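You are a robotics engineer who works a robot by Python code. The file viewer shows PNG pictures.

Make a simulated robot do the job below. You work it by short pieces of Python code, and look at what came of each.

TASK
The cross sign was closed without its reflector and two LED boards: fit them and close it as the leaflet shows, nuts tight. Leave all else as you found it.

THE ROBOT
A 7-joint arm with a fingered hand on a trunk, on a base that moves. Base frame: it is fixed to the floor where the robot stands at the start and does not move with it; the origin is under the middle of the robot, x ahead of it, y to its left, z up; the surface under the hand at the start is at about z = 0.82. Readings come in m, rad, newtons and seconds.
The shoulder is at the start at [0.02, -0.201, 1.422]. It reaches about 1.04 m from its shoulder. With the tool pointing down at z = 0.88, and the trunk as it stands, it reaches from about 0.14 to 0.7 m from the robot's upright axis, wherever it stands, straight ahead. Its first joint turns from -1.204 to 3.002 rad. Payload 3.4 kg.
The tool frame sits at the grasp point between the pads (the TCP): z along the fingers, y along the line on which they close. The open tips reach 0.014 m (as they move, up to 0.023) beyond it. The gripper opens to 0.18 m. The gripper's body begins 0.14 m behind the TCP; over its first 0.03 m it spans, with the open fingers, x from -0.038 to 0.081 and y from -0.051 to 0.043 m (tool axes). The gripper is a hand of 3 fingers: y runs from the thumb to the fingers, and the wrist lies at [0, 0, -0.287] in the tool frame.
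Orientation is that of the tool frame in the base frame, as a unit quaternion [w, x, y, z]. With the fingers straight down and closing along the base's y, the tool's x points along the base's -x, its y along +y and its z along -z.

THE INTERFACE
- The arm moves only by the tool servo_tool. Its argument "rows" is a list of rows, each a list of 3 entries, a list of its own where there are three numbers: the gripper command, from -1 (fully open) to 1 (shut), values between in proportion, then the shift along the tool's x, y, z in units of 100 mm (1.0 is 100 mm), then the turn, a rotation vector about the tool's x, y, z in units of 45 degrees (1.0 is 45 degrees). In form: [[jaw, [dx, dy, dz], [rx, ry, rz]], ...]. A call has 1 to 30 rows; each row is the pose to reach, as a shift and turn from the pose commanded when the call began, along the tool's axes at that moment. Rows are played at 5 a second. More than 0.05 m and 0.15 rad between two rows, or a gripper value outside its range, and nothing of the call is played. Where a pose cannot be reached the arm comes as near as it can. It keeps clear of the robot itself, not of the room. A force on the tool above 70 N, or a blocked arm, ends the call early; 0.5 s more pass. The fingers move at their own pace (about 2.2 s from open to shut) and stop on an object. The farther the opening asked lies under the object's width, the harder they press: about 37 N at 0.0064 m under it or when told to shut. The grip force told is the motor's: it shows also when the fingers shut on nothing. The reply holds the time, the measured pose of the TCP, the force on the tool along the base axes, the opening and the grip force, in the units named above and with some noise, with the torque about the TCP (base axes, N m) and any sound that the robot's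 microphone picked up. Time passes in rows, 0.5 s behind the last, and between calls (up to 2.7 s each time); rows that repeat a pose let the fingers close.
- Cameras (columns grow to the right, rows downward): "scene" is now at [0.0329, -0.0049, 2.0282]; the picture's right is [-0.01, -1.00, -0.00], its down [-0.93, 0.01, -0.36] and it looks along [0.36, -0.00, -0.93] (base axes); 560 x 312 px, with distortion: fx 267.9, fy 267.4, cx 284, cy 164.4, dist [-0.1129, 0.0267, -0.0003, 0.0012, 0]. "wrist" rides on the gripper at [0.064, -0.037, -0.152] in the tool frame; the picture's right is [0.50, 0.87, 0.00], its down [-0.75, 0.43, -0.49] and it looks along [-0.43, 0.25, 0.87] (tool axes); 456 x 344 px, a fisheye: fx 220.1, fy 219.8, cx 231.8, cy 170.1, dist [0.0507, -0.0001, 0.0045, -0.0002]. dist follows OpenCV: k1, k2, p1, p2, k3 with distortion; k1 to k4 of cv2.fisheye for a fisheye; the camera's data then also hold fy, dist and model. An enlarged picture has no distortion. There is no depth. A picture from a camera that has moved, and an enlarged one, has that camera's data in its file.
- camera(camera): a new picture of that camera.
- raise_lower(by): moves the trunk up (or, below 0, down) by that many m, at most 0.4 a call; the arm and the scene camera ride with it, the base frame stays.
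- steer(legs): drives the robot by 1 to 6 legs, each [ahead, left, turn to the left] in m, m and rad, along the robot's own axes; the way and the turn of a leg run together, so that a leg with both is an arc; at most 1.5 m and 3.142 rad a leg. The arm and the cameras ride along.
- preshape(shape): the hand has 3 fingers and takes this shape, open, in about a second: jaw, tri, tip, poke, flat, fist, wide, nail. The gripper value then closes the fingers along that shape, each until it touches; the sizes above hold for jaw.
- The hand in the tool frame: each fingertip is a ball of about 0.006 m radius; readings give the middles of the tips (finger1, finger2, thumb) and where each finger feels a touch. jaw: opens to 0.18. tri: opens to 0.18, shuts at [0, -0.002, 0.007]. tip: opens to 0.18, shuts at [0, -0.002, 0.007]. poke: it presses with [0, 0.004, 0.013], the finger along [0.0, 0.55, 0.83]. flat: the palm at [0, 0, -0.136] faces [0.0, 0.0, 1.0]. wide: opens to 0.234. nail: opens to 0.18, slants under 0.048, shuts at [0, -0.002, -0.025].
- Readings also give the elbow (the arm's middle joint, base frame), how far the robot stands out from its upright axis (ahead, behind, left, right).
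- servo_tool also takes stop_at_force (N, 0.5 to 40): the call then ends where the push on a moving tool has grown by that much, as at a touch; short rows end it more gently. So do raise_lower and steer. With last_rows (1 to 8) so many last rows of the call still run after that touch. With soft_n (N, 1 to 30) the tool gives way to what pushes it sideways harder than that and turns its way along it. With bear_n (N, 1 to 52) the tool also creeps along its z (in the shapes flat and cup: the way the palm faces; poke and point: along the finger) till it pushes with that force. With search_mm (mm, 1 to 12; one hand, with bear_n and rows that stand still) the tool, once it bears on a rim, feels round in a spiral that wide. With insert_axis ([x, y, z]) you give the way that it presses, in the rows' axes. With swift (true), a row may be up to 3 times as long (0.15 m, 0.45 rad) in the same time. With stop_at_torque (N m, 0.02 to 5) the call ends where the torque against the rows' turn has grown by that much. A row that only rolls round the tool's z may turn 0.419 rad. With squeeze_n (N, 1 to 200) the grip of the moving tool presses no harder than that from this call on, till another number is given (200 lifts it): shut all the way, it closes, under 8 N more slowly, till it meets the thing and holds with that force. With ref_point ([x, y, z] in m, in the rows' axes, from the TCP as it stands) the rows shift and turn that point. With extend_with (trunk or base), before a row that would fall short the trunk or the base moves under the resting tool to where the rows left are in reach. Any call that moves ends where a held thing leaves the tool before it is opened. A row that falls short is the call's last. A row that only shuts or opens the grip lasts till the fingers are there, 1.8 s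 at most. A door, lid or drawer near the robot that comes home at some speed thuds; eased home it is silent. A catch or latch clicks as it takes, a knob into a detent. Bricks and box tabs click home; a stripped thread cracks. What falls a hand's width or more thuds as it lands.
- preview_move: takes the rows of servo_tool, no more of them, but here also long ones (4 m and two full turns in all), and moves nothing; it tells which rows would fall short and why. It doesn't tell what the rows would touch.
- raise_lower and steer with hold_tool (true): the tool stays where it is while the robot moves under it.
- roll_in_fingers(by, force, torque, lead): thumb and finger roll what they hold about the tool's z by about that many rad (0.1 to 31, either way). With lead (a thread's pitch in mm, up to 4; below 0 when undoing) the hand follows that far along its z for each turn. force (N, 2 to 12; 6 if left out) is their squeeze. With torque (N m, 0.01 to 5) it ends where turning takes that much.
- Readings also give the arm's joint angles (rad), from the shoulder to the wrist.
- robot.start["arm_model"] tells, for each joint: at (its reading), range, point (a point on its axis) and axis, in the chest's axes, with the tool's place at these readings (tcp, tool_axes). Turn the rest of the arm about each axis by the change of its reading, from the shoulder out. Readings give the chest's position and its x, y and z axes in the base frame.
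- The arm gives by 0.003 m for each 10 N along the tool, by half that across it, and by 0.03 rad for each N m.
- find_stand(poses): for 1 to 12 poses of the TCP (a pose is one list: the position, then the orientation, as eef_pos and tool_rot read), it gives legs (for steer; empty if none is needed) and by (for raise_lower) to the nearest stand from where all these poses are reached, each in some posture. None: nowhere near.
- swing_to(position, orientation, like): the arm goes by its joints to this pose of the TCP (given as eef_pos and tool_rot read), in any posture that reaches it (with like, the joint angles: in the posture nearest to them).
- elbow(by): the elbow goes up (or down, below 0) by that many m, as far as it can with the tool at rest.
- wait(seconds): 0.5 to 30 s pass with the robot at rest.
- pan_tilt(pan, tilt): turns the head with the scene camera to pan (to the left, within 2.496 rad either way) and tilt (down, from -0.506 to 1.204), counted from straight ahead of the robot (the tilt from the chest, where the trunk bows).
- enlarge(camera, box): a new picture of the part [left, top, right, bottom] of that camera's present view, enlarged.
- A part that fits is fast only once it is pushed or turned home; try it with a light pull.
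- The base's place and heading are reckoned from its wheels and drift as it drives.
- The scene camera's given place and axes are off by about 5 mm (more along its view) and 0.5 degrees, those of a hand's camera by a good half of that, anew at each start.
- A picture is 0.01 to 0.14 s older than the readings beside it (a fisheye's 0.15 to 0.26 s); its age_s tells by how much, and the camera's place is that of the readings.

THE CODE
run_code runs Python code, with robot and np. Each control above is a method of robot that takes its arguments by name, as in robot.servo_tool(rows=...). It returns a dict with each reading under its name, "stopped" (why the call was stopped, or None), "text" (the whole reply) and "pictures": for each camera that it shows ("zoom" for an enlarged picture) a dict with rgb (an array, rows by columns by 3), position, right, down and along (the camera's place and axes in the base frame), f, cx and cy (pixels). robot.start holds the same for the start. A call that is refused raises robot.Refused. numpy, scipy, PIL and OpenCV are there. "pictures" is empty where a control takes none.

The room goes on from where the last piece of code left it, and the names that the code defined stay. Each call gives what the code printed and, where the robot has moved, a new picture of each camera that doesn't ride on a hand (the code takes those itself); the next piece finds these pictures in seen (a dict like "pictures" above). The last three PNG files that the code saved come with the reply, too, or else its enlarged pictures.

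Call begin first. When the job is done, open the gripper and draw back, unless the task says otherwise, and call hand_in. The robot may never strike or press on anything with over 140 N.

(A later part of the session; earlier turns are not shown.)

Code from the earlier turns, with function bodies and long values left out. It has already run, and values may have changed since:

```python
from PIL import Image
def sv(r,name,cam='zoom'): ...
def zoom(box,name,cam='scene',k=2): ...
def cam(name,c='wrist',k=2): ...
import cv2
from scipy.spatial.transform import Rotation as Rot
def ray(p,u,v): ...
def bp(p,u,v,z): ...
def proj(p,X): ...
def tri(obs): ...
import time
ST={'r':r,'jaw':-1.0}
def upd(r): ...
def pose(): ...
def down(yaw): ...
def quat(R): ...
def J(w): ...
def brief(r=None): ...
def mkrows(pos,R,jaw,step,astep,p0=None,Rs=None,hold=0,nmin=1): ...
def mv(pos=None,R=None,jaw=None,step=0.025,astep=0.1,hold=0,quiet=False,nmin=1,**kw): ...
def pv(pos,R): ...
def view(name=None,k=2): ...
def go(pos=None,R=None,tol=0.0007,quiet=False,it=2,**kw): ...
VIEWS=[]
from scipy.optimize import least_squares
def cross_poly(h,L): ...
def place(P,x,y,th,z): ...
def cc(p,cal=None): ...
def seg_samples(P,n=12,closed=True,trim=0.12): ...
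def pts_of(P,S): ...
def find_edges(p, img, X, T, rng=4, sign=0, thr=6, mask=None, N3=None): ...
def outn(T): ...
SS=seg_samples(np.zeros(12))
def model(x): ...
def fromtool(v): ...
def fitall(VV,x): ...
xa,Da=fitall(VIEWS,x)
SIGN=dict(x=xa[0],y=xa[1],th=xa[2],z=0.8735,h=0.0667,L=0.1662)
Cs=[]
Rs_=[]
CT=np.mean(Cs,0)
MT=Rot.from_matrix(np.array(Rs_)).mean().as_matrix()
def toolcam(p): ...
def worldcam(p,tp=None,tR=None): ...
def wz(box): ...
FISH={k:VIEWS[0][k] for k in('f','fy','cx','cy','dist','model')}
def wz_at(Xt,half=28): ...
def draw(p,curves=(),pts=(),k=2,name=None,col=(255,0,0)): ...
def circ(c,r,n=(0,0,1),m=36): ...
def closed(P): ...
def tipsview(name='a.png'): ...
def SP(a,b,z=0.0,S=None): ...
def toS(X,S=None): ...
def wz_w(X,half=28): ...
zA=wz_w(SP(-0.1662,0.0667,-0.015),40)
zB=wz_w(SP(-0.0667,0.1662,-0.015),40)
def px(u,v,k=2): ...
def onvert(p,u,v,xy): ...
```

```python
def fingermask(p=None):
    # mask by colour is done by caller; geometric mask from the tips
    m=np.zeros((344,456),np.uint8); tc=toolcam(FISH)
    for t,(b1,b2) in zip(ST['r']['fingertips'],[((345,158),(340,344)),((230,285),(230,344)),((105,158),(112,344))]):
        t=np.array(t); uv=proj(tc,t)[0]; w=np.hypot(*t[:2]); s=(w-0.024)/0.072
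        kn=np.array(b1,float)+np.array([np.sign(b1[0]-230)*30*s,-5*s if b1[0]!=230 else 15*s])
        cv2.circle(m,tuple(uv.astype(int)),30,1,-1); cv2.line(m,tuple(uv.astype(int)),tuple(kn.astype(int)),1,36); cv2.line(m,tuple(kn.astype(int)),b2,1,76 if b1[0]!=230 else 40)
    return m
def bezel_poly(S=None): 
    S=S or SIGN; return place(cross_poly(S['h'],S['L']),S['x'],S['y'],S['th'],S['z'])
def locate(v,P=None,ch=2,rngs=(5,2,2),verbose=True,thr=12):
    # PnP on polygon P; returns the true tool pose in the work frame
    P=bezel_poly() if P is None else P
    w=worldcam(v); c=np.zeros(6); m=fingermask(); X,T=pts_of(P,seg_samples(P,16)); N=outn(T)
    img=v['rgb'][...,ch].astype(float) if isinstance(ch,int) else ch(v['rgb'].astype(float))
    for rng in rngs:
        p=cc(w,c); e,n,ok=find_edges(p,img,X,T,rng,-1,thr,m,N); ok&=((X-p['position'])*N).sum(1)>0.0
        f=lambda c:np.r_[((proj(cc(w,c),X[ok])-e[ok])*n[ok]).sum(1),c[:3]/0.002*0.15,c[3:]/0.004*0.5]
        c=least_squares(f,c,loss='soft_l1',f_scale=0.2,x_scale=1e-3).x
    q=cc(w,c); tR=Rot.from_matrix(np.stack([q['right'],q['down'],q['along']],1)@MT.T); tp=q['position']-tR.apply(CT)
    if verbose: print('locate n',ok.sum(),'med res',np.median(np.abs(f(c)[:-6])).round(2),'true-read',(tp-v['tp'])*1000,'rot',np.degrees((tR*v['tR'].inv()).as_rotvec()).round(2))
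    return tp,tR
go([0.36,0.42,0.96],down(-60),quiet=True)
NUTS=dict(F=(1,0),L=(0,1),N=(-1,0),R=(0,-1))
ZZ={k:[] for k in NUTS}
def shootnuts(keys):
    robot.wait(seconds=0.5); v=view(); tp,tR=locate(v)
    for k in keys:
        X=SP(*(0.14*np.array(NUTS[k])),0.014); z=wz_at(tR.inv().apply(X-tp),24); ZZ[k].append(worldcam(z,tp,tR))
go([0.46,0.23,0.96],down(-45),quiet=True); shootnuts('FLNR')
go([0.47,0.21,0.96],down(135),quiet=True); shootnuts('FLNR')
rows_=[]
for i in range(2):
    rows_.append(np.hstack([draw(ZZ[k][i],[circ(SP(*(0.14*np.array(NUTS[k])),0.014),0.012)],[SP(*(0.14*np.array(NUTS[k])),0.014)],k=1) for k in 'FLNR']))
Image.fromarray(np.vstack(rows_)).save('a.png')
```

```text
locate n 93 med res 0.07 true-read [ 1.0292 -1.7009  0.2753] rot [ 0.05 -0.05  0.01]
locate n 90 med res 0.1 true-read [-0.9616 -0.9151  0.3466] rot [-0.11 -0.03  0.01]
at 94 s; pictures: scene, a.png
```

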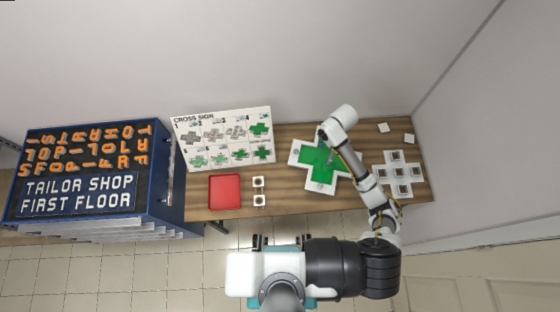

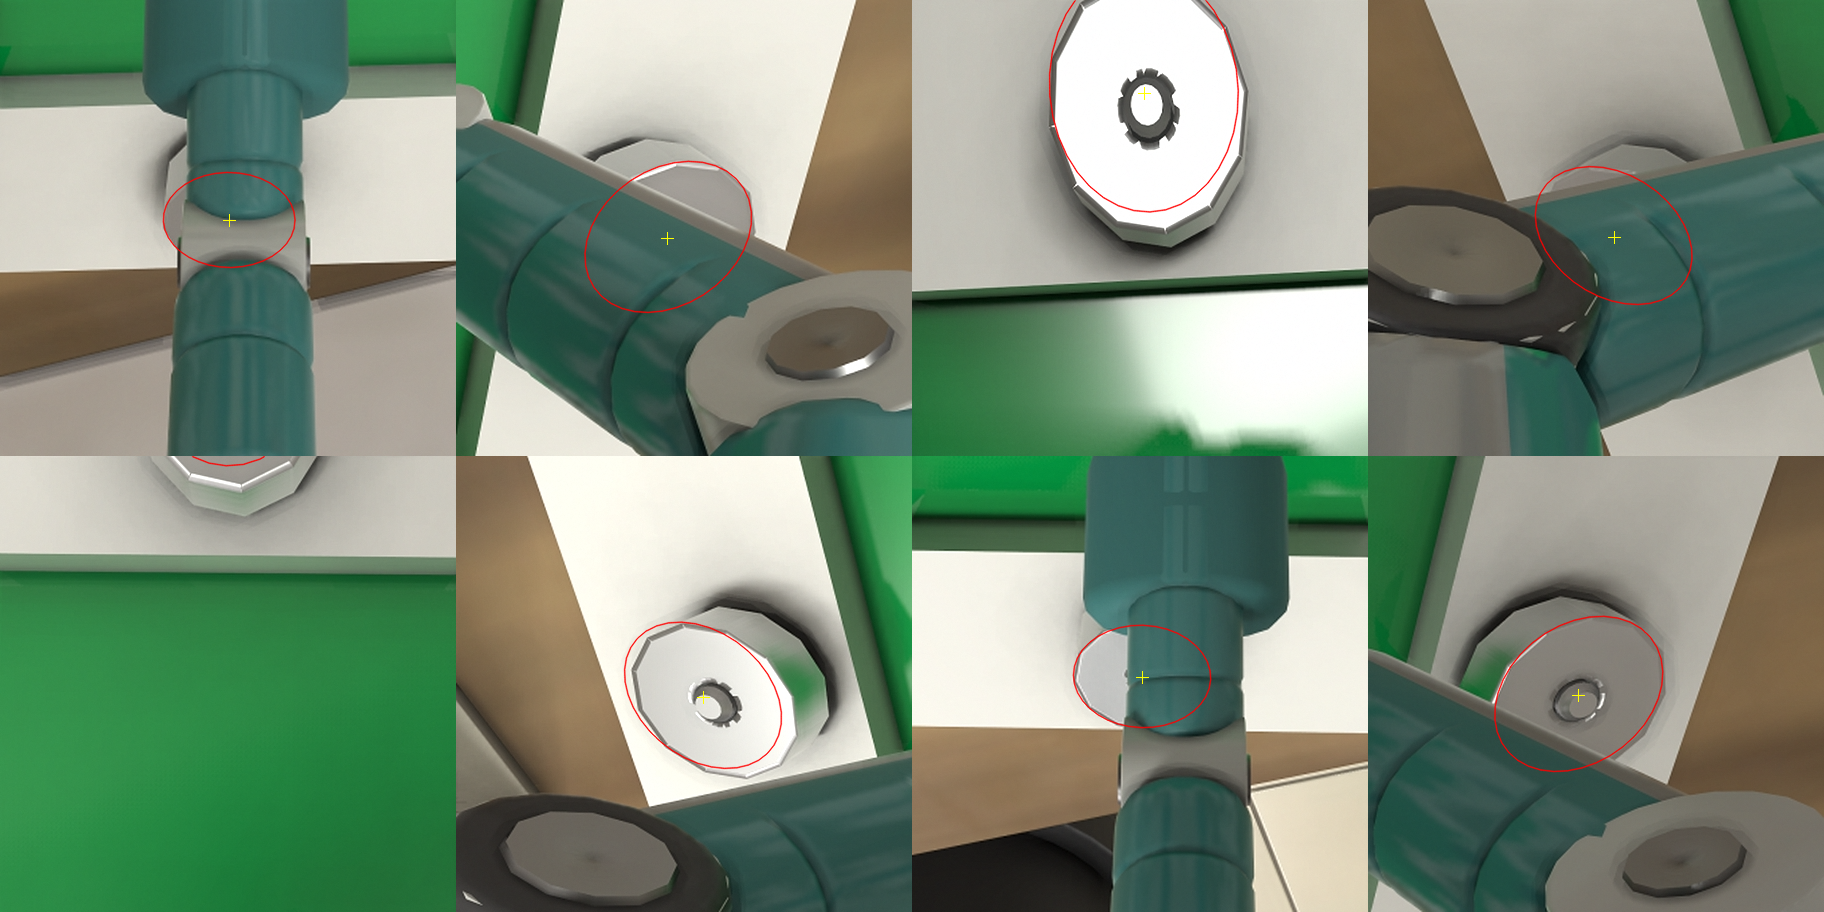

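```python
ZZ={k:[] for k in NUTS}
go([0.465,0.21,1.0],down(90),jaw=-1); shootnuts('FLNR')
go([0.485,0.22,1.0],down(-90)); shootnuts('FLNR')
rows_=[]
for i in range(2):
    rows_.append(np.hstack([draw(ZZ[k][i],[circ(SP(*(0.14*np.array(NUTS[k])),0.014),0.012)],[],k=1) for k in 'FLNR']))
Image.fromarray(np.vstack(rows_)).save('a.png')
```

```text
far off
t 94.9 pos [0.4708 0.2089 0.9575] ypr [137.1  -0.4   0.6] F [0.3, -0.9, -0.2] T [0.02, -0.01, -0.02] w 0.121 gf 0.1 stop None
   q [0.426, 0.466, -0.529, 1.943, 0.67, -2.014, 3.019] elbow [0.1571, 0.0626, 1.1146] out [0.6, 0.27, 0.263, 0.443]
   > out of reach, approached as far as the arm can: row 1 (row 1: joint 6, 7 at its end (1 is at the shoulder); short by 0.006 m and 0.087 rad)
   > joints allow a turn about the tool's z of: [0.0, -6.283]
locate n 87 med res 0.08 true-read [-0.0896 -0.7398 -0.2482] rot [-0.31 -0.13 -0.03]
t 102.4 pos [0.4846 0.2202 1.001 ] ypr [-89.8  -0.1   0.2] F [-0.5, -0.2, 0.1] T [0.0, 0.02, -0.03] w 0.1801 gf 0.1 stop None
   q [0.88, 0.792, -1.073, 1.997, 1.124, -1.724, 1.04] elbow [0.224, -0.033, 1.246] out [0.574, 0.27, 0.263, 0.541]
   > joints allow a turn about the tool's z of: [2.094, -4.014]
locate n 148 med res 0.07 true-read [ 0.5172 -1.1329 -0.5457] rot [ 0.03 -0.11 -0.02]
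at 103 s; pictures: scene, a.png
```

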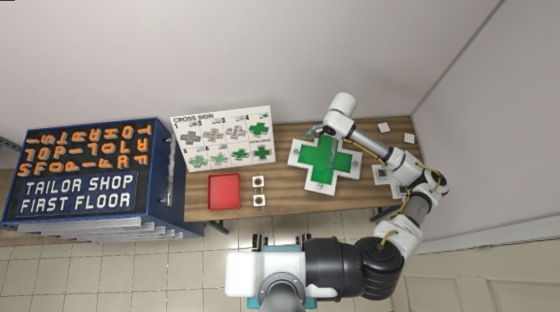

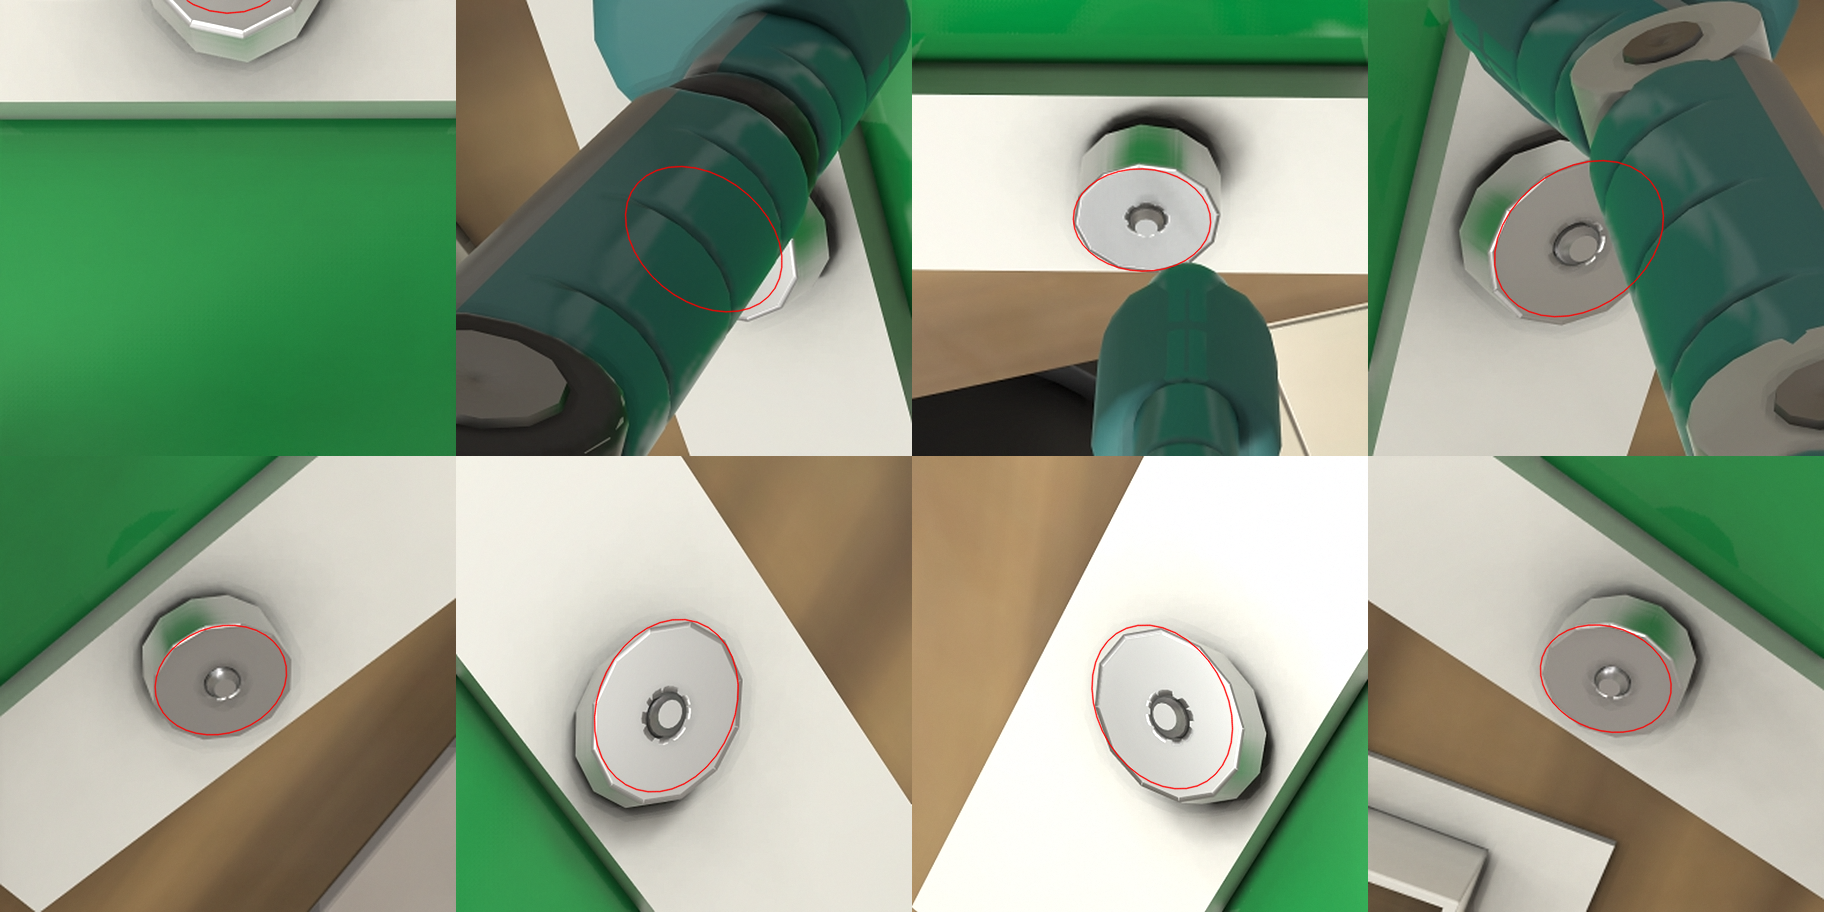

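```python
X,e=tri([(ZZ['N'][0],234,227),(ZZ['N'][1],253,260)]); print(toS(X),e)
X,e=tri([(ZZ['R'][0],213,248),(ZZ['R'][1],243,230)]); print(toS(X),e)
zt=X[2]
print(toS(bp(ZZ['F'][1],222,231,zt)),toS(bp(ZZ['L'][1],213,258,zt)))
# nut top centre (hole)
X,e=tri([(ZZ['N'][0],234,219),(ZZ['N'][1],257,260)]); print(toS(X),e)
zn=X[2]
print('dia',np.linalg.norm(bp(ZZ['N'][0],161,216,zn)-bp(ZZ['N'][0],308,216,zn)), 'hole',np.linalg.norm(bp(ZZ['N'][0],216,219,zn)-bp(ZZ['N'][0],253,219,zn)),'tip',np.linalg.norm(bp(ZZ['N'][0],223,227,zt)-bp(ZZ['N'][0],245,227,zt)))
def yawof(R=None):
    R=R or pose()[1]; x=R.apply([-1,0,0]); return np.degrees(np.arctan2(x[1],x[0]))
_go=go
def go(pos=None,R=None,**kw):
    p0,Rs=pose()
    if R is not None:
        dy=(yawof(R)-yawof(Rs)+180)%360-180; q7=ST['r']['joint angles'][6]
        if abs(q7-np.radians(dy))>2.85:
            dy2=dy-360*np.sign(dy)
            if abs(q7-np.radians(dy2))<abs(q7-np.radians(dy)):
                print('long way round')
                k2={k:v for k,v in kw.items() if k in('jaw',)}
                mv(p0,Rot.from_euler('z',dy2*0.55,degrees=True)*Rs,quiet=True,**k2)
    return _go(pos,R,**kw)
# layout in the present frame from the scene camera
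robot.pan_tilt(pan=0,tilt=1.2)
S2=robot.camera(camera='scene')['pictures']['scene']
print(proj(S2,bezel_poly())[[0,3,6,9]])
zoom([165,150,290,220],'a.png')
```

```text
[-0.1384 -0.0005  0.0168] [np.float64(0.000535792321623356), np.float64(0.000535792321623348)]
[ 0.0007 -0.1374  0.0189] [np.float64(0.0004871313078411355), np.float64(0.00048713130784117586)]
[0.1379 0.0005 0.0189] [0.0004 0.1384 0.0189]
[-0.1386 -0.0004  0.0147] [np.float64(0.0004733106476307802), np.float64(0.00047331064763074727)]
dia 0.025577686698969346 hole 0.006445366677533319 tip 0.003770785096061115
[[346.2096 131.1632]
 [295.3654 139.3862]
 [306.3178 189.4728]
 [360.6384 179.6743]]
at 104 s; pictures: scene, a.png
```

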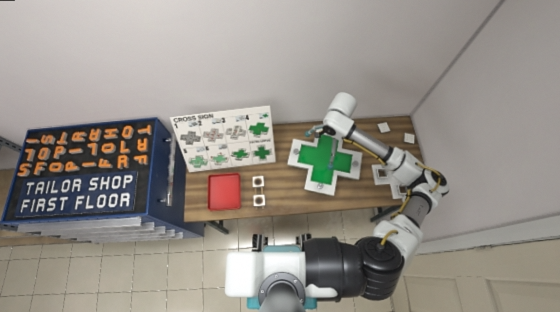

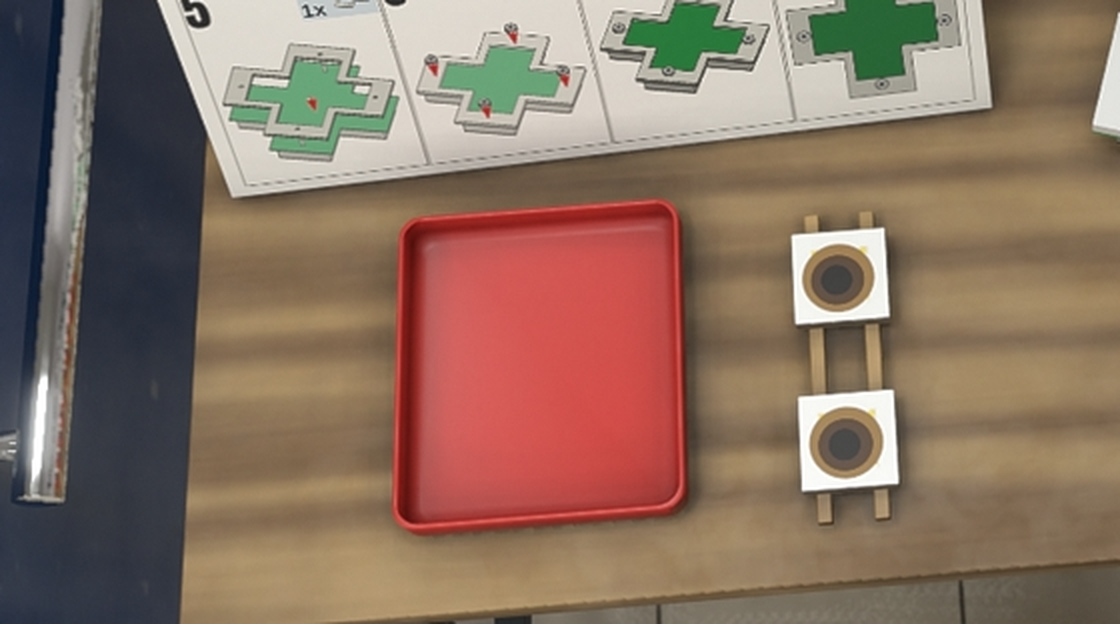

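```python
def ortho(p,z,x0,x1,y0,y1,res=0.001):
    xs=np.arange(x1,x0,-res);ys=np.arange(y1,y0,-res);Xg,Yg=np.meshgrid(xs,ys,indexing='ij')
    uv=proj(p,np.c_[Xg.ravel(),Yg.ravel(),np.full(Xg.size,z)]).astype(np.float32).reshape(*Xg.shape,2)
    return cv2.remap(p['rgb'],uv[...,0],uv[...,1],cv2.INTER_CUBIC)
def grid(im,x1,y1,res,step=0.1):
    im=im.copy();H,W=im.shape[:2]
    for x_ in np.arange(np.floor(x1/step)*step,x1-H*res,-step):
        r=int(round((x1-x_)/res)); cv2.line(im,(0,r),(W,r),(0,255,255),1); cv2.putText(im,'%.2f'%x_,(2,r-2),0,0.4,(0,0,255),1)
    for y_ in np.arange(np.floor(y1/step)*step,y1-W*res,-step):
        c=int(round((y1-y_)/res)); cv2.line(im,(c,0),(c,H),(0,255,255),1); cv2.putText(im,'%.2f'%y_,(c+2,12),0,0.4,(0,0,255),1)
    return im
go([0.36,0.52,1.0],down(30)); vL=view()
zs=robot.enlarge(camera='scene',box=[280,105,440,215])['pictures']['zoom']
go([0.46,0.08,0.98],down(-120)); vR=view()
zs2=robot.enlarge(camera='scene',box=[160,100,320,225])['pictures']['zoom']
a=np.hstack([ortho(zs2,0.82,0.1,0.8,0.35,0.95),ortho(zs,0.82,0.1,0.8,-0.35,0.35)[:, :700]])
Image.fromarray(grid(a,0.8,0.95,0.001)).save('a.png')
Image.fromarray(grid(ortho(worldcam(vL),0.82,0.1,0.8,0.3,0.95),0.8,0.95,0.001)).save('b.png')
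Image.fromarray(grid(ortho(worldcam(vR),0.82,0.1,0.8,-0.35,0.3),0.8,0.3,0.001)).save('c.png')
```

```text
t 109.7 pos [0.3597 0.5204 0.9993] ypr [30.2  0.2  0.2] F [-0.3, 0.1, -0.1] T [0.0, -0.02, 0.03] w 0.1801 gf 0.0 stop None
   q [1.091, 0.246, -1.508, 2.051, 1.127, -1.726, -0.347] elbow [0.3267, 0.1591, 1.2472] out [0.449, 0.27, 0.263, 0.331]
   > joints allow a turn about the tool's z of: [3.491, -2.793]
t 116.8 pos [0.46   0.0796 0.9791] ypr [-120.     0.2   -0.1] F [0.8, -0.2, 0.0] T [-0.01, 0.0, 0.0] w 0.1801 gf 0.0 stop None
   q [0.757, 1.07, -0.99, 1.99, 1.173, -1.58, 1.33] elbow [0.142, -0.1003, 1.2838] out [0.585, 0.27, 0.263, 0.615]
   > joints allow a turn about the tool's z of: [1.745, -4.363]
at 117 s; pictures: scene, a.png, b.png, c.png
```

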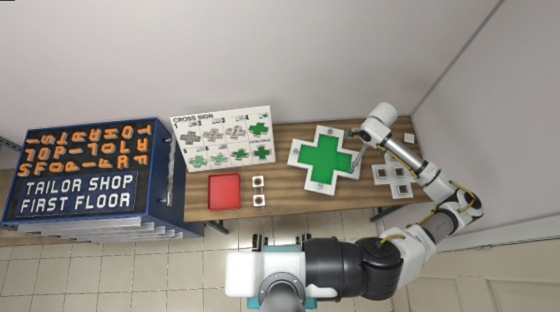

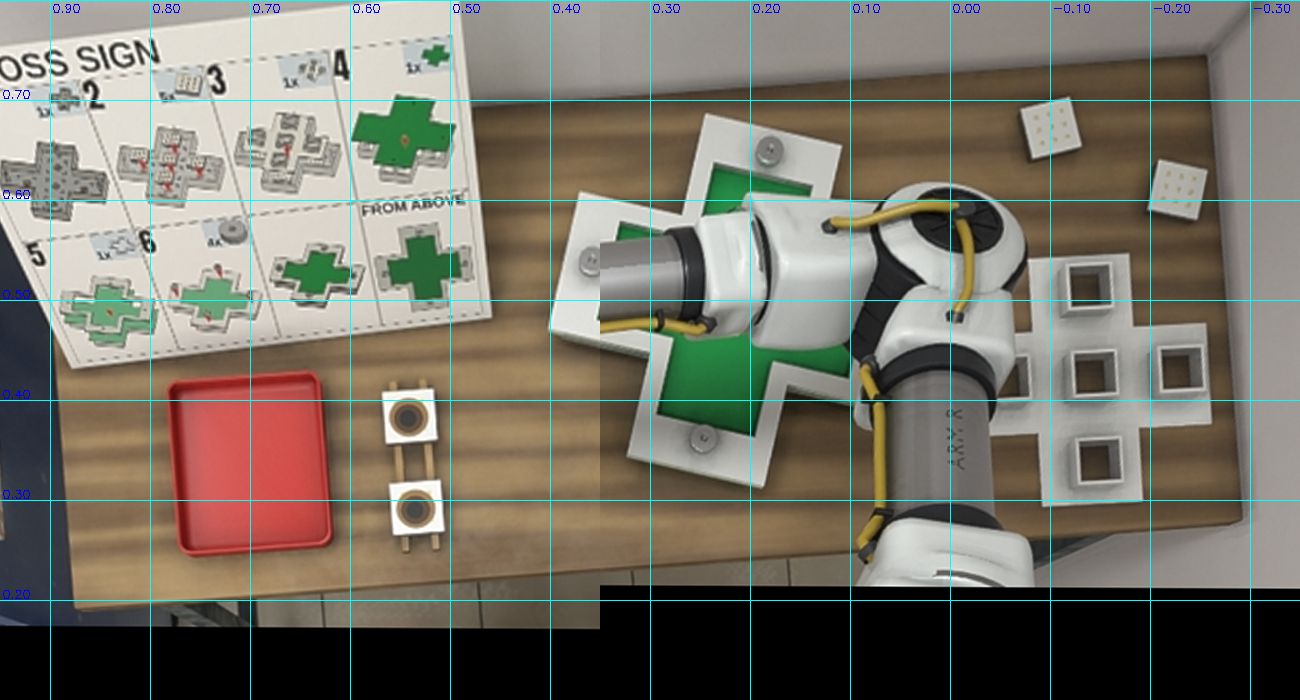

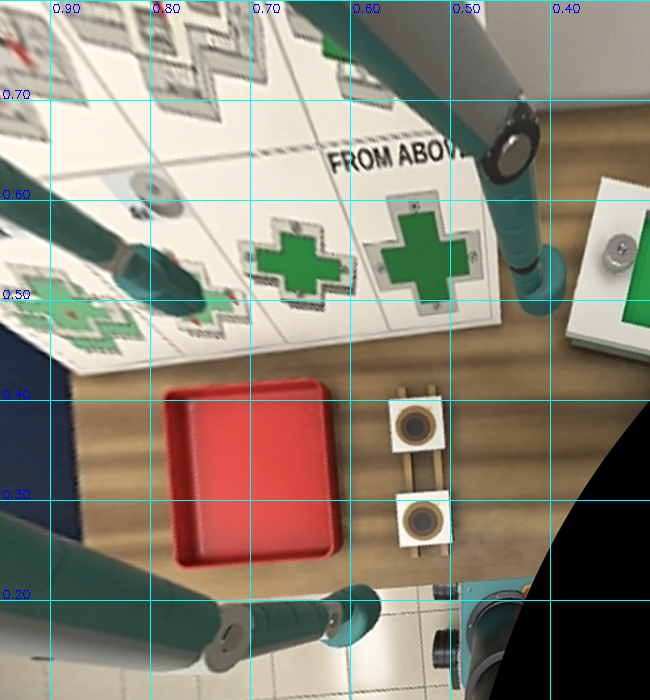

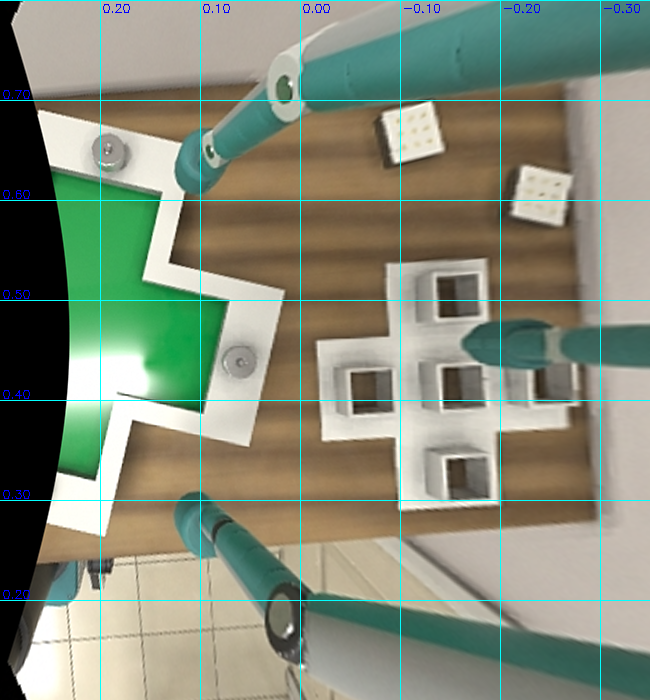

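```python
RS=0.1383
def stud(k,z=0.0): return SP(*(RS*np.array(NUTS[k])),z)
OFF={'p':np.zeros(3),'R':Rot.identity()}
def relocate(**kw):
    upd(robot.wait(seconds=0.5)); v=view(); tp,tR=locate(v,**kw); OFF['p']=tp-v['tp']; OFF['R']=tR*v['tR'].inv(); return v,tp,tR
def tpose():
    p,R=pose(); return p+OFF['p'],OFF['R']*R
def tgo(pos,R=None,**kw):
    return go(np.array(pos)-OFF['p'],None if R is None else OFF['R'].inv()*R,**kw)
def tmv(pos,R=None,**kw):
    return mv(np.array(pos)-OFF['p'],None if R is None else OFF['R'].inv()*R,**kw)
def shot(name,curves=(),pts=(),Xt=(0,0,0.007),half=45,k=2):
    z=wz_at(np.array(Xt,float),half); tp,tR=tpose(); w=worldcam(z,tp,tR); draw(w,curves,pts,k=k,name=name); return w
go(stud('N',0.08),down(-43),jaw=J(0.042),quiet=True)
tgo(stud('N',0.04),down(-43))
v,tp,tR=relocate(); draw(worldcam(v,tp,tR),[closed(bezel_poly())],name='a.png')
print(tp-stud('N'))
shot('b.png',[circ(stud('N',0.0147),0.0125)],[stud('N',0.017)],Xt=(0,0,0.02));
```

```text
t 123.7 pos [0.3396 0.2468 0.9126] ypr [-43.1  -0.1  -0.1] F [-0.4, 0.7, -0.2] T [-0.01, -0.01, 0.01] w 0.0413 gf 0.0 stop None
   q [0.681, 0.918, -1.311, 2.293, 0.869, -1.566, 0.485] elbow [0.1567, -0.0645, 1.2296] out [0.445, 0.27, 0.263, 0.568]
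   > joints allow a turn about the tool's z of: [2.967, -3.665]
locate n 70 med res 0.06 true-read [1.4192 0.0549 1.115 ] rot [-0.08  0.06 -0.03]
[ 0.0009 -0.0002  0.0401]
at 124 s; pictures: scene, a.png, b.png
```

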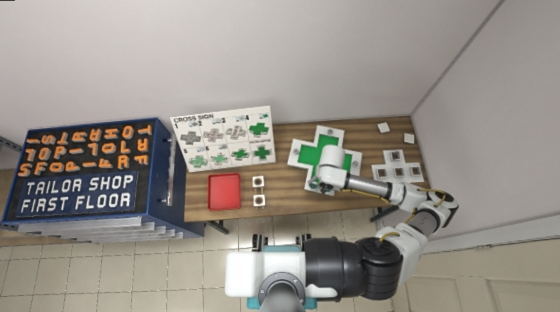

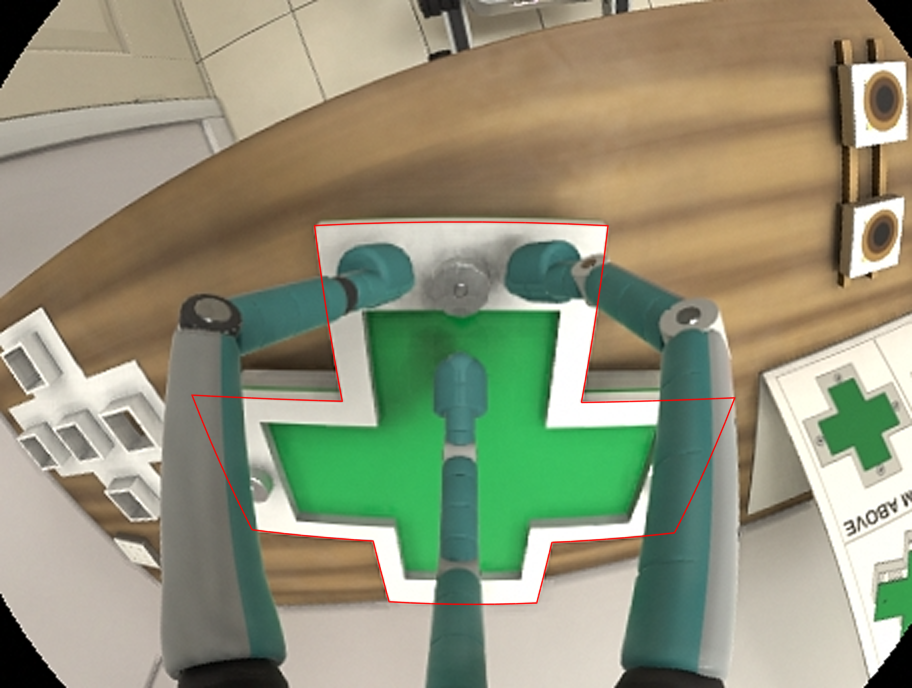

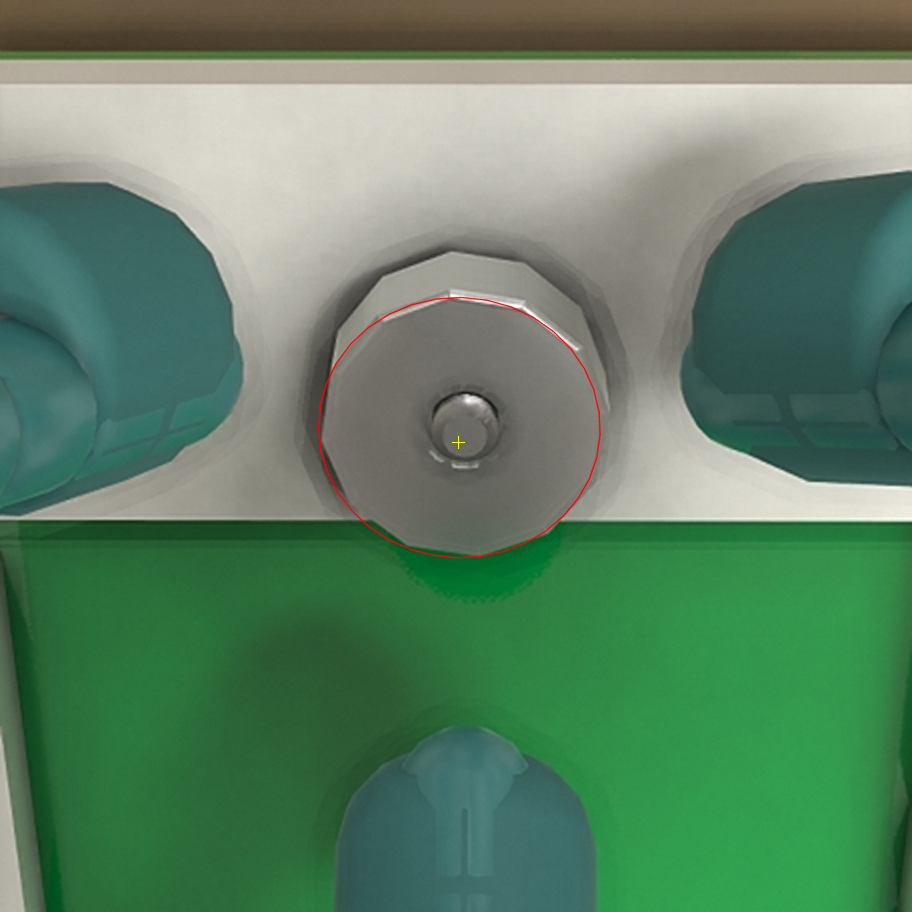

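```python
tgo(stud('N',0.0163)+SP(0,0.0004)-SP(0,0),down(-43),step=0.008,stop_at_force=6)
v,tp,tR=relocate(); print(tp-stud('N'))
shot('a.png',[circ(stud('N',0.0147),0.0125)],[stud('N',0.017)],Xt=(0,0,0.004),half=35)
r=upd(robot.roll_in_fingers(by=-6.28,lead=-1.0,force=8)); brief(); print(r['fingertips'])
v,tp,tR=relocate(); print(tp-stud('N'))
shot('b.png',[circ(stud('N',0.0147),0.0125)],[stud('N',0.017)],Xt=(0,0,0.004),half=35);
```

```text
t 126.6 pos [0.3397 0.2468 0.8884] ypr [-42.9  -0.4   0.1] F [0.3, 0.1, 3.2] T [0.04, 0.02, -0.02] w 0.0419 gf 0.1 stop None
   q [0.644, 0.911, -1.328, 2.25, 0.819, -1.513, 0.466] elbow [0.1486, -0.0652, 1.2197] out [0.444, 0.27, 0.263, 0.566]
   > touch: [[0.0251, 0.0136, 0.0151], -, [0.0002, -0.03, 0.0139]]
   > joints allow a turn about the tool's z of: [3.142, -3.665]
locate n 71 med res 0.06 true-read [ 0.8324 -0.721   1.0156] rot [ 0.07 -0.02 -0.13]
[ 0.0004 -0.0009  0.0159]
t 152.0 pos [0.338  0.2471 0.888 ] ypr [136.7   0.1   0.1] F [0.0, 0.8, -0.4] T [0.01, -0.03, -0.01] w 0.0292 gf 0.0 stop None
   q [0.981, 0.946, -1.712, 2.257, 0.895, -1.339, -2.543] elbow [0.1873, -0.0758, 1.2826] out [0.469, 0.27, 0.263, 0.572]
   > mean force: [-0.11, -0.02, -0.2]
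   > fingers rolled: -6.283
   > strokes: 3
[[0.0179, 0.0097, 0.0071], [-0.0174, 0.0096, 0.0074], [0.0, -0.0212, 0.0063]]
locate n 75 med res 0.07 true-read [ 1.396  -0.6934  2.3209] rot [0.07 0.15 0.01]
[-0.0008 -0.0006  0.0168]
at 153 s; pictures: scene, a.png, b.png
```

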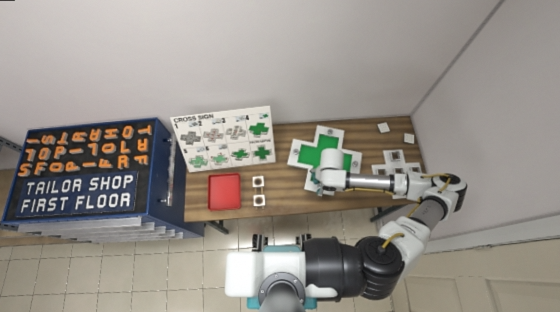

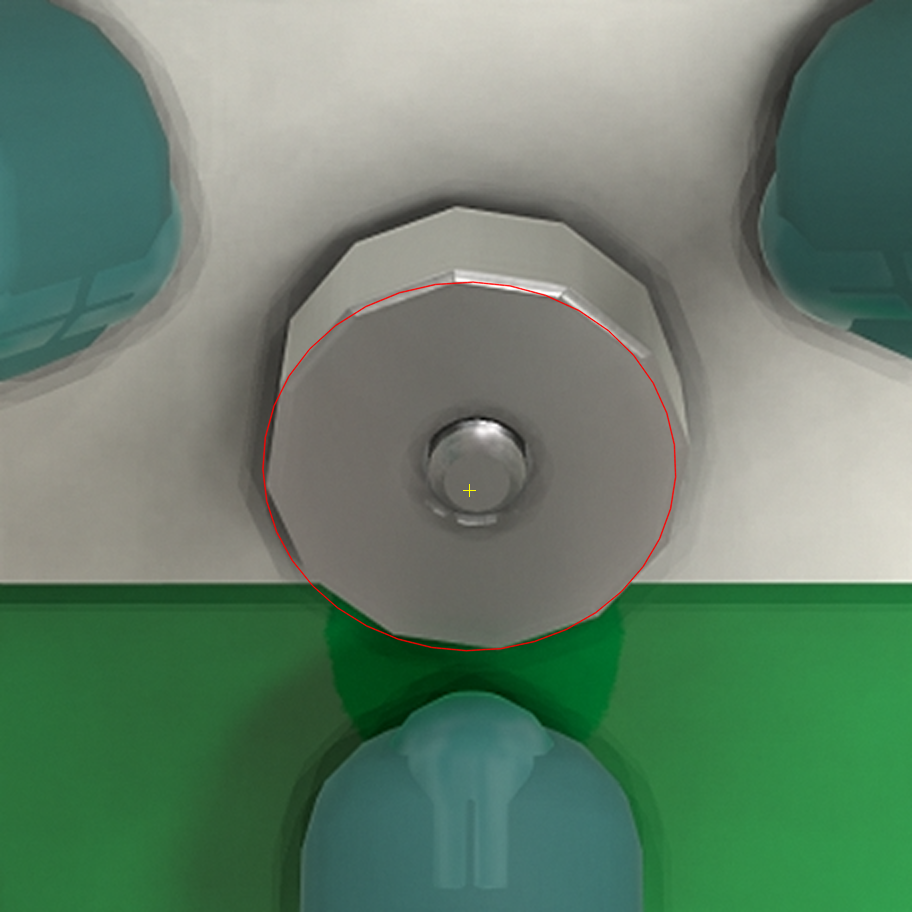

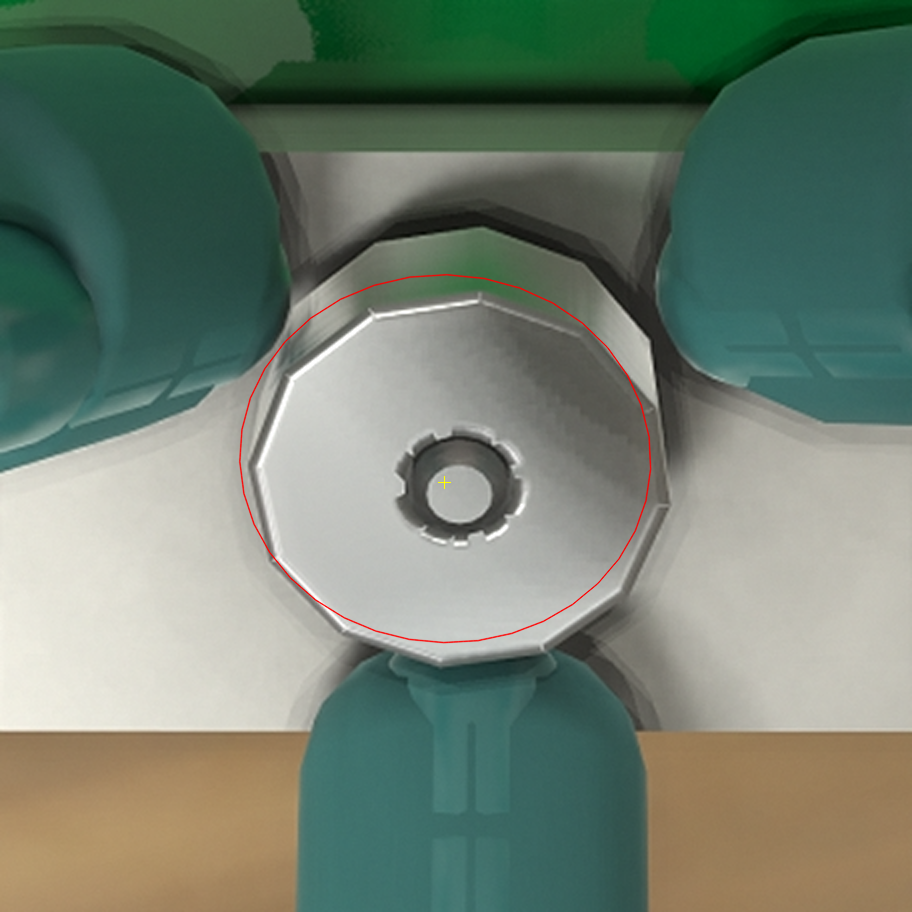

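```python
r=upd(robot.roll_in_fingers(by=-12.57,lead=-1.25,force=6)); brief(); print(r['fingertips'])
v,tp,tR=relocate(); print(tp-stud('N'))
z=shot('b.png',[circ(stud('N',0.0147),0.0125)],[stud('N',0.017)],Xt=(0,0,0.004),half=35);
```

```text
t 211.6 pos [0.3379 0.2473 0.8909] ypr [136.7   0.6  -0. ] F [-0.4, -0.1, -0.4] T [-0.03, 0.01, 0.0] w 0.032 gf 0.0 stop None
   q [0.867, 0.941, -1.571, 2.255, 0.89, -1.412, -2.587] elbow [0.1811, -0.0714, 1.2593] out [0.469, 0.27, 0.263, 0.567]
   > mean force: [0.07, -0.18, -0.3]
   > fingers rolled: -12.566
   > strokes: 5
[[0.0202, 0.0109, 0.0076], [-0.0182, 0.0103, 0.0079], [-0.0007, -0.0227, 0.0064]]
locate n 75 med res 0.07 true-read [ 0.5617 -0.7253  1.5065] rot [ 0.02 -0.    0.05]
[-0.0017 -0.0004  0.0189]
at 212 s; pictures: scene, b.png
```

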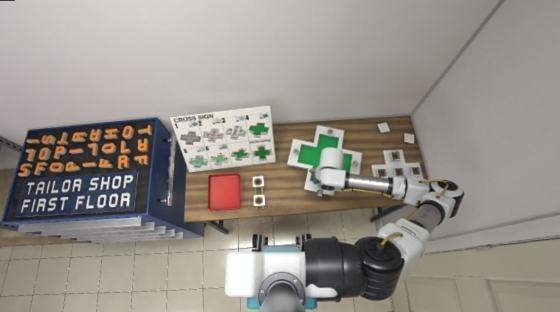

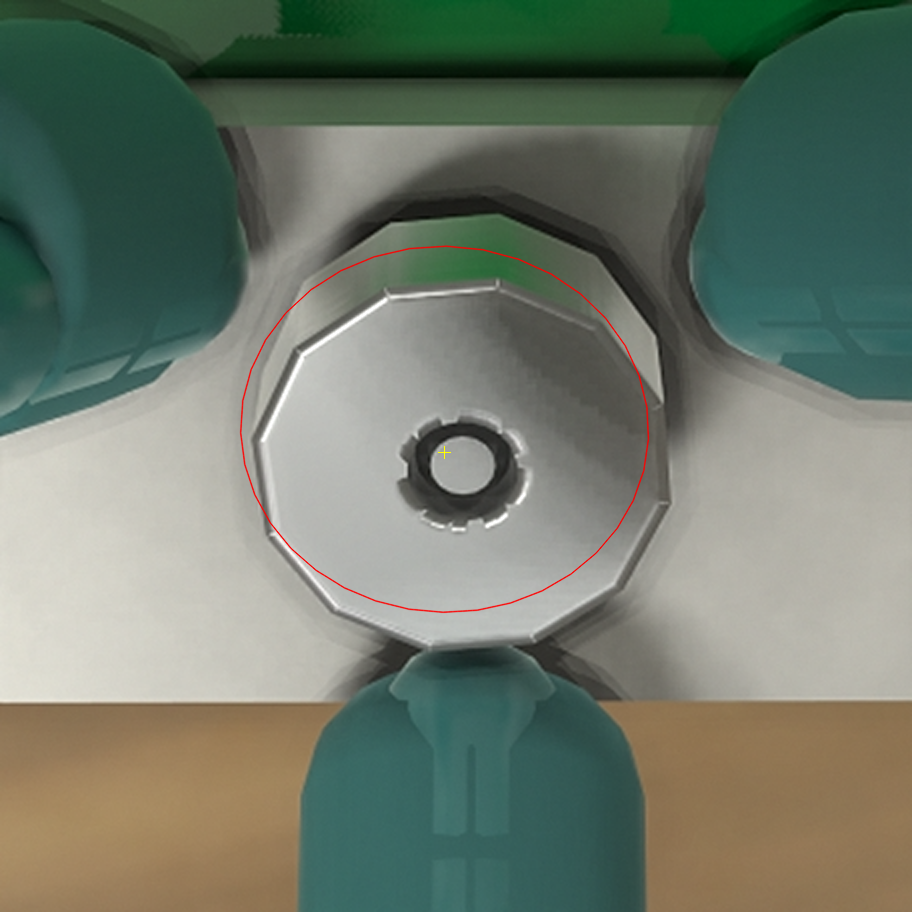

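```python
t0=time.time()
NUTXY={'N':stud('N')+np.array([-0.0005,0.0003,0])}
tgo(NUTXY['N']+[0,0,0.020],down(yawof()),quiet=True,jaw=J(0.034))
r=upd(robot.roll_in_fingers(by=-31,lead=-1.0,force=6)); brief(); print(r['fingertips'])
v,tp,tR=relocate(); print(tp-stud('N'))
z=shot('b.png',[circ(stud('N',0.0147),0.0125)],[stud('N',0.017)],Xt=(0,0,0.004),half=35); print(time.time()-t0)
```

```text
t 258.1 pos [0.3381 0.2466 0.8979] ypr [146.5  -0.6   0.4] F [-0.8, -0.2, 0.1] T [-0.02, -0.03, 0.01] w 0.0199 gf 4.3 stop it has come off its thread and is still held
   q [0.864, 0.953, -1.569, 2.281, 0.869, -1.414, -2.745] elbow [0.1762, -0.0721, 1.2595] out [0.467, 0.27, 0.263, 0.57]
   > touch: [[0.0116, 0.0057, 0.0079], [-0.0114, 0.0049, 0.0065], [-0.0004, -0.0107, 0.0066]]
   > fingers rolled: -9.599
   > strokes: 4
   > stopped: it has come off its thread and is still held
[[0.0143, 0.0087, 0.0079], [-0.0139, 0.0076, 0.0072], [-0.0001, -0.0154, 0.0074]]
locate n 75 med res 0.06 true-read [0.0109 0.2561 1.129 ] rot [-0.08  0.04 -0.03]
[-0.0019 -0.      0.0255]
44.54309368133545
at 259 s; pictures: scene, b.png
```

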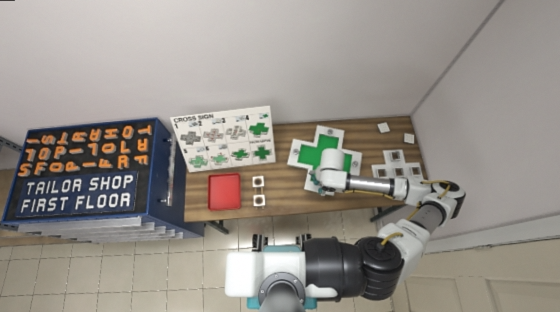

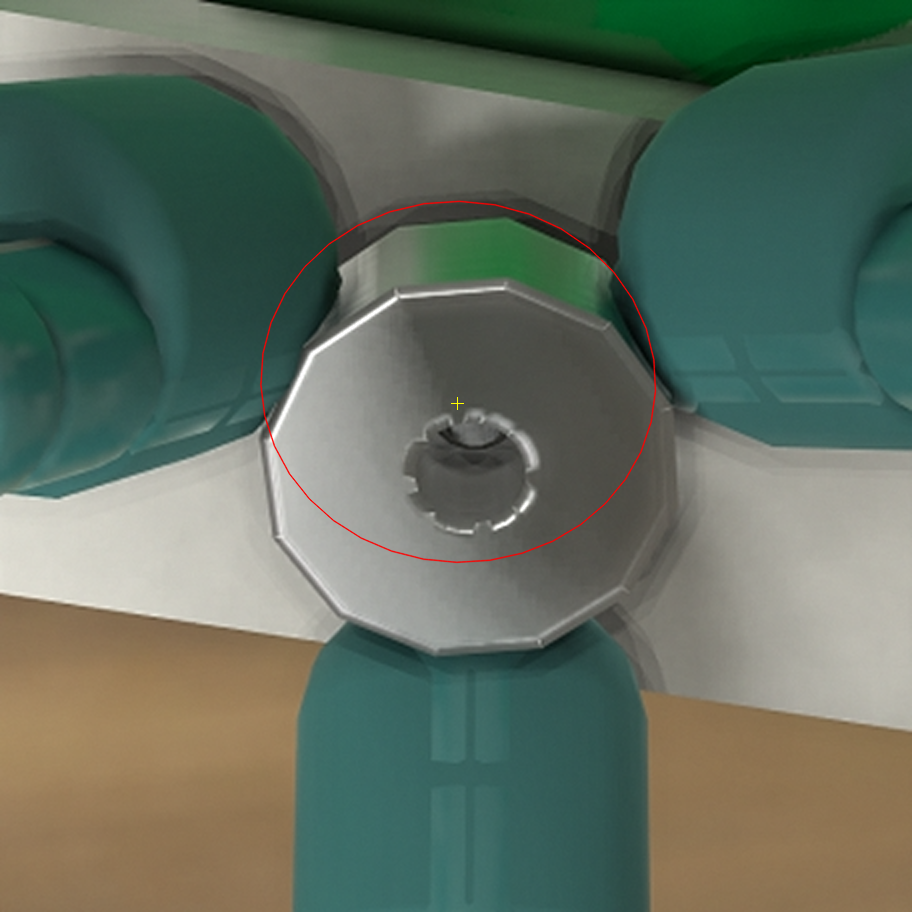

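```python
SPOT={'N':(0.395,0.445),'L':(0.33,0.45),'R':(0.265,0.445),'F':(0.285,0.38)}
p,R=pose()
mv(p+[0,0,0.03],R,jaw=1.0,step=0.004,squeeze_n=8,stop_at_force=6)
z=shot('a.png',Xt=(0,0,0.004),half=35)
def setdown(xy,ztab=0.82,yaw=-90,opening=0.036,zclear=0.925):
    p,R=pose(); go([p[0],p[1],max(p[2],zclear)],R,quiet=True,it=0)
    go([xy[0],xy[1],zclear],down(yaw),quiet=True,it=0)
    go([xy[0],xy[1],ztab+0.026],down(yaw),quiet=True,it=1)
    r=mv([xy[0],xy[1],ztab+0.010],down(yaw),step=0.001,stop_at_force=1.5)
    print(r['fingertips'])
    return r
setdown(SPOT['N']); z=shot('b.png',Xt=(0,0,0.004),half=35)
```

```text
t 260.7 pos [0.3375 0.248  0.928 ] ypr [146.5  -0.6   0.4] F [0.4, -0.6, -1.5] T [0.02, 0.0, -0.01] w 0.0208 gf 5.6 stop None
   q [0.904, 0.97, -1.539, 2.339, 0.925, -1.461, -2.731] elbow [0.181, -0.0796, 1.2729] out [0.467, 0.27, 0.263, 0.575]
   > touch: [[0.0111, 0.0055, 0.0066], [-0.0117, 0.0049, 0.0066], [0.0001, -0.0114, 0.0066]]
   > joints allow a turn about the tool's z of: [6.283, -0.349]
long way round
t 276.5 pos [0.3945 0.4455 0.8347] ypr [-89.8  -0.2   0. ] F [-0.1, -0.1, 0.7] T [-0.01, 0.02, 0.0] w 0.0215 gf 6.2 stop stopped in row 16: the force on the tool changed by as much as was asked; the commanded pose now lies on the row's line, as far along as the tool got
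   q [0.649, 0.337, -1.344, 1.792, 0.7, -1.616, 1.323] elbow [0.222, 0.123, 1.131] out [0.469, 0.27, 0.263, 0.368]
   > touch: [[0.0122, 0.0048, 0.0071], [-0.0104, 0.0056, 0.0082], [0.0004, -0.0118, 0.007]]
   > joints allow a turn about the tool's z of: [2.443, -4.887]
   > stopped in row 16: the force on the tool changed by as much as was asked; the commanded pose now lies on the row's line, as far along as the tool got
[[0.0147, 0.0077, 0.007], [-0.0142, 0.0085, 0.007], [-0.0001, -0.0164, 0.0072]]
at 276 s; pictures: scene, a.png, b.png
```

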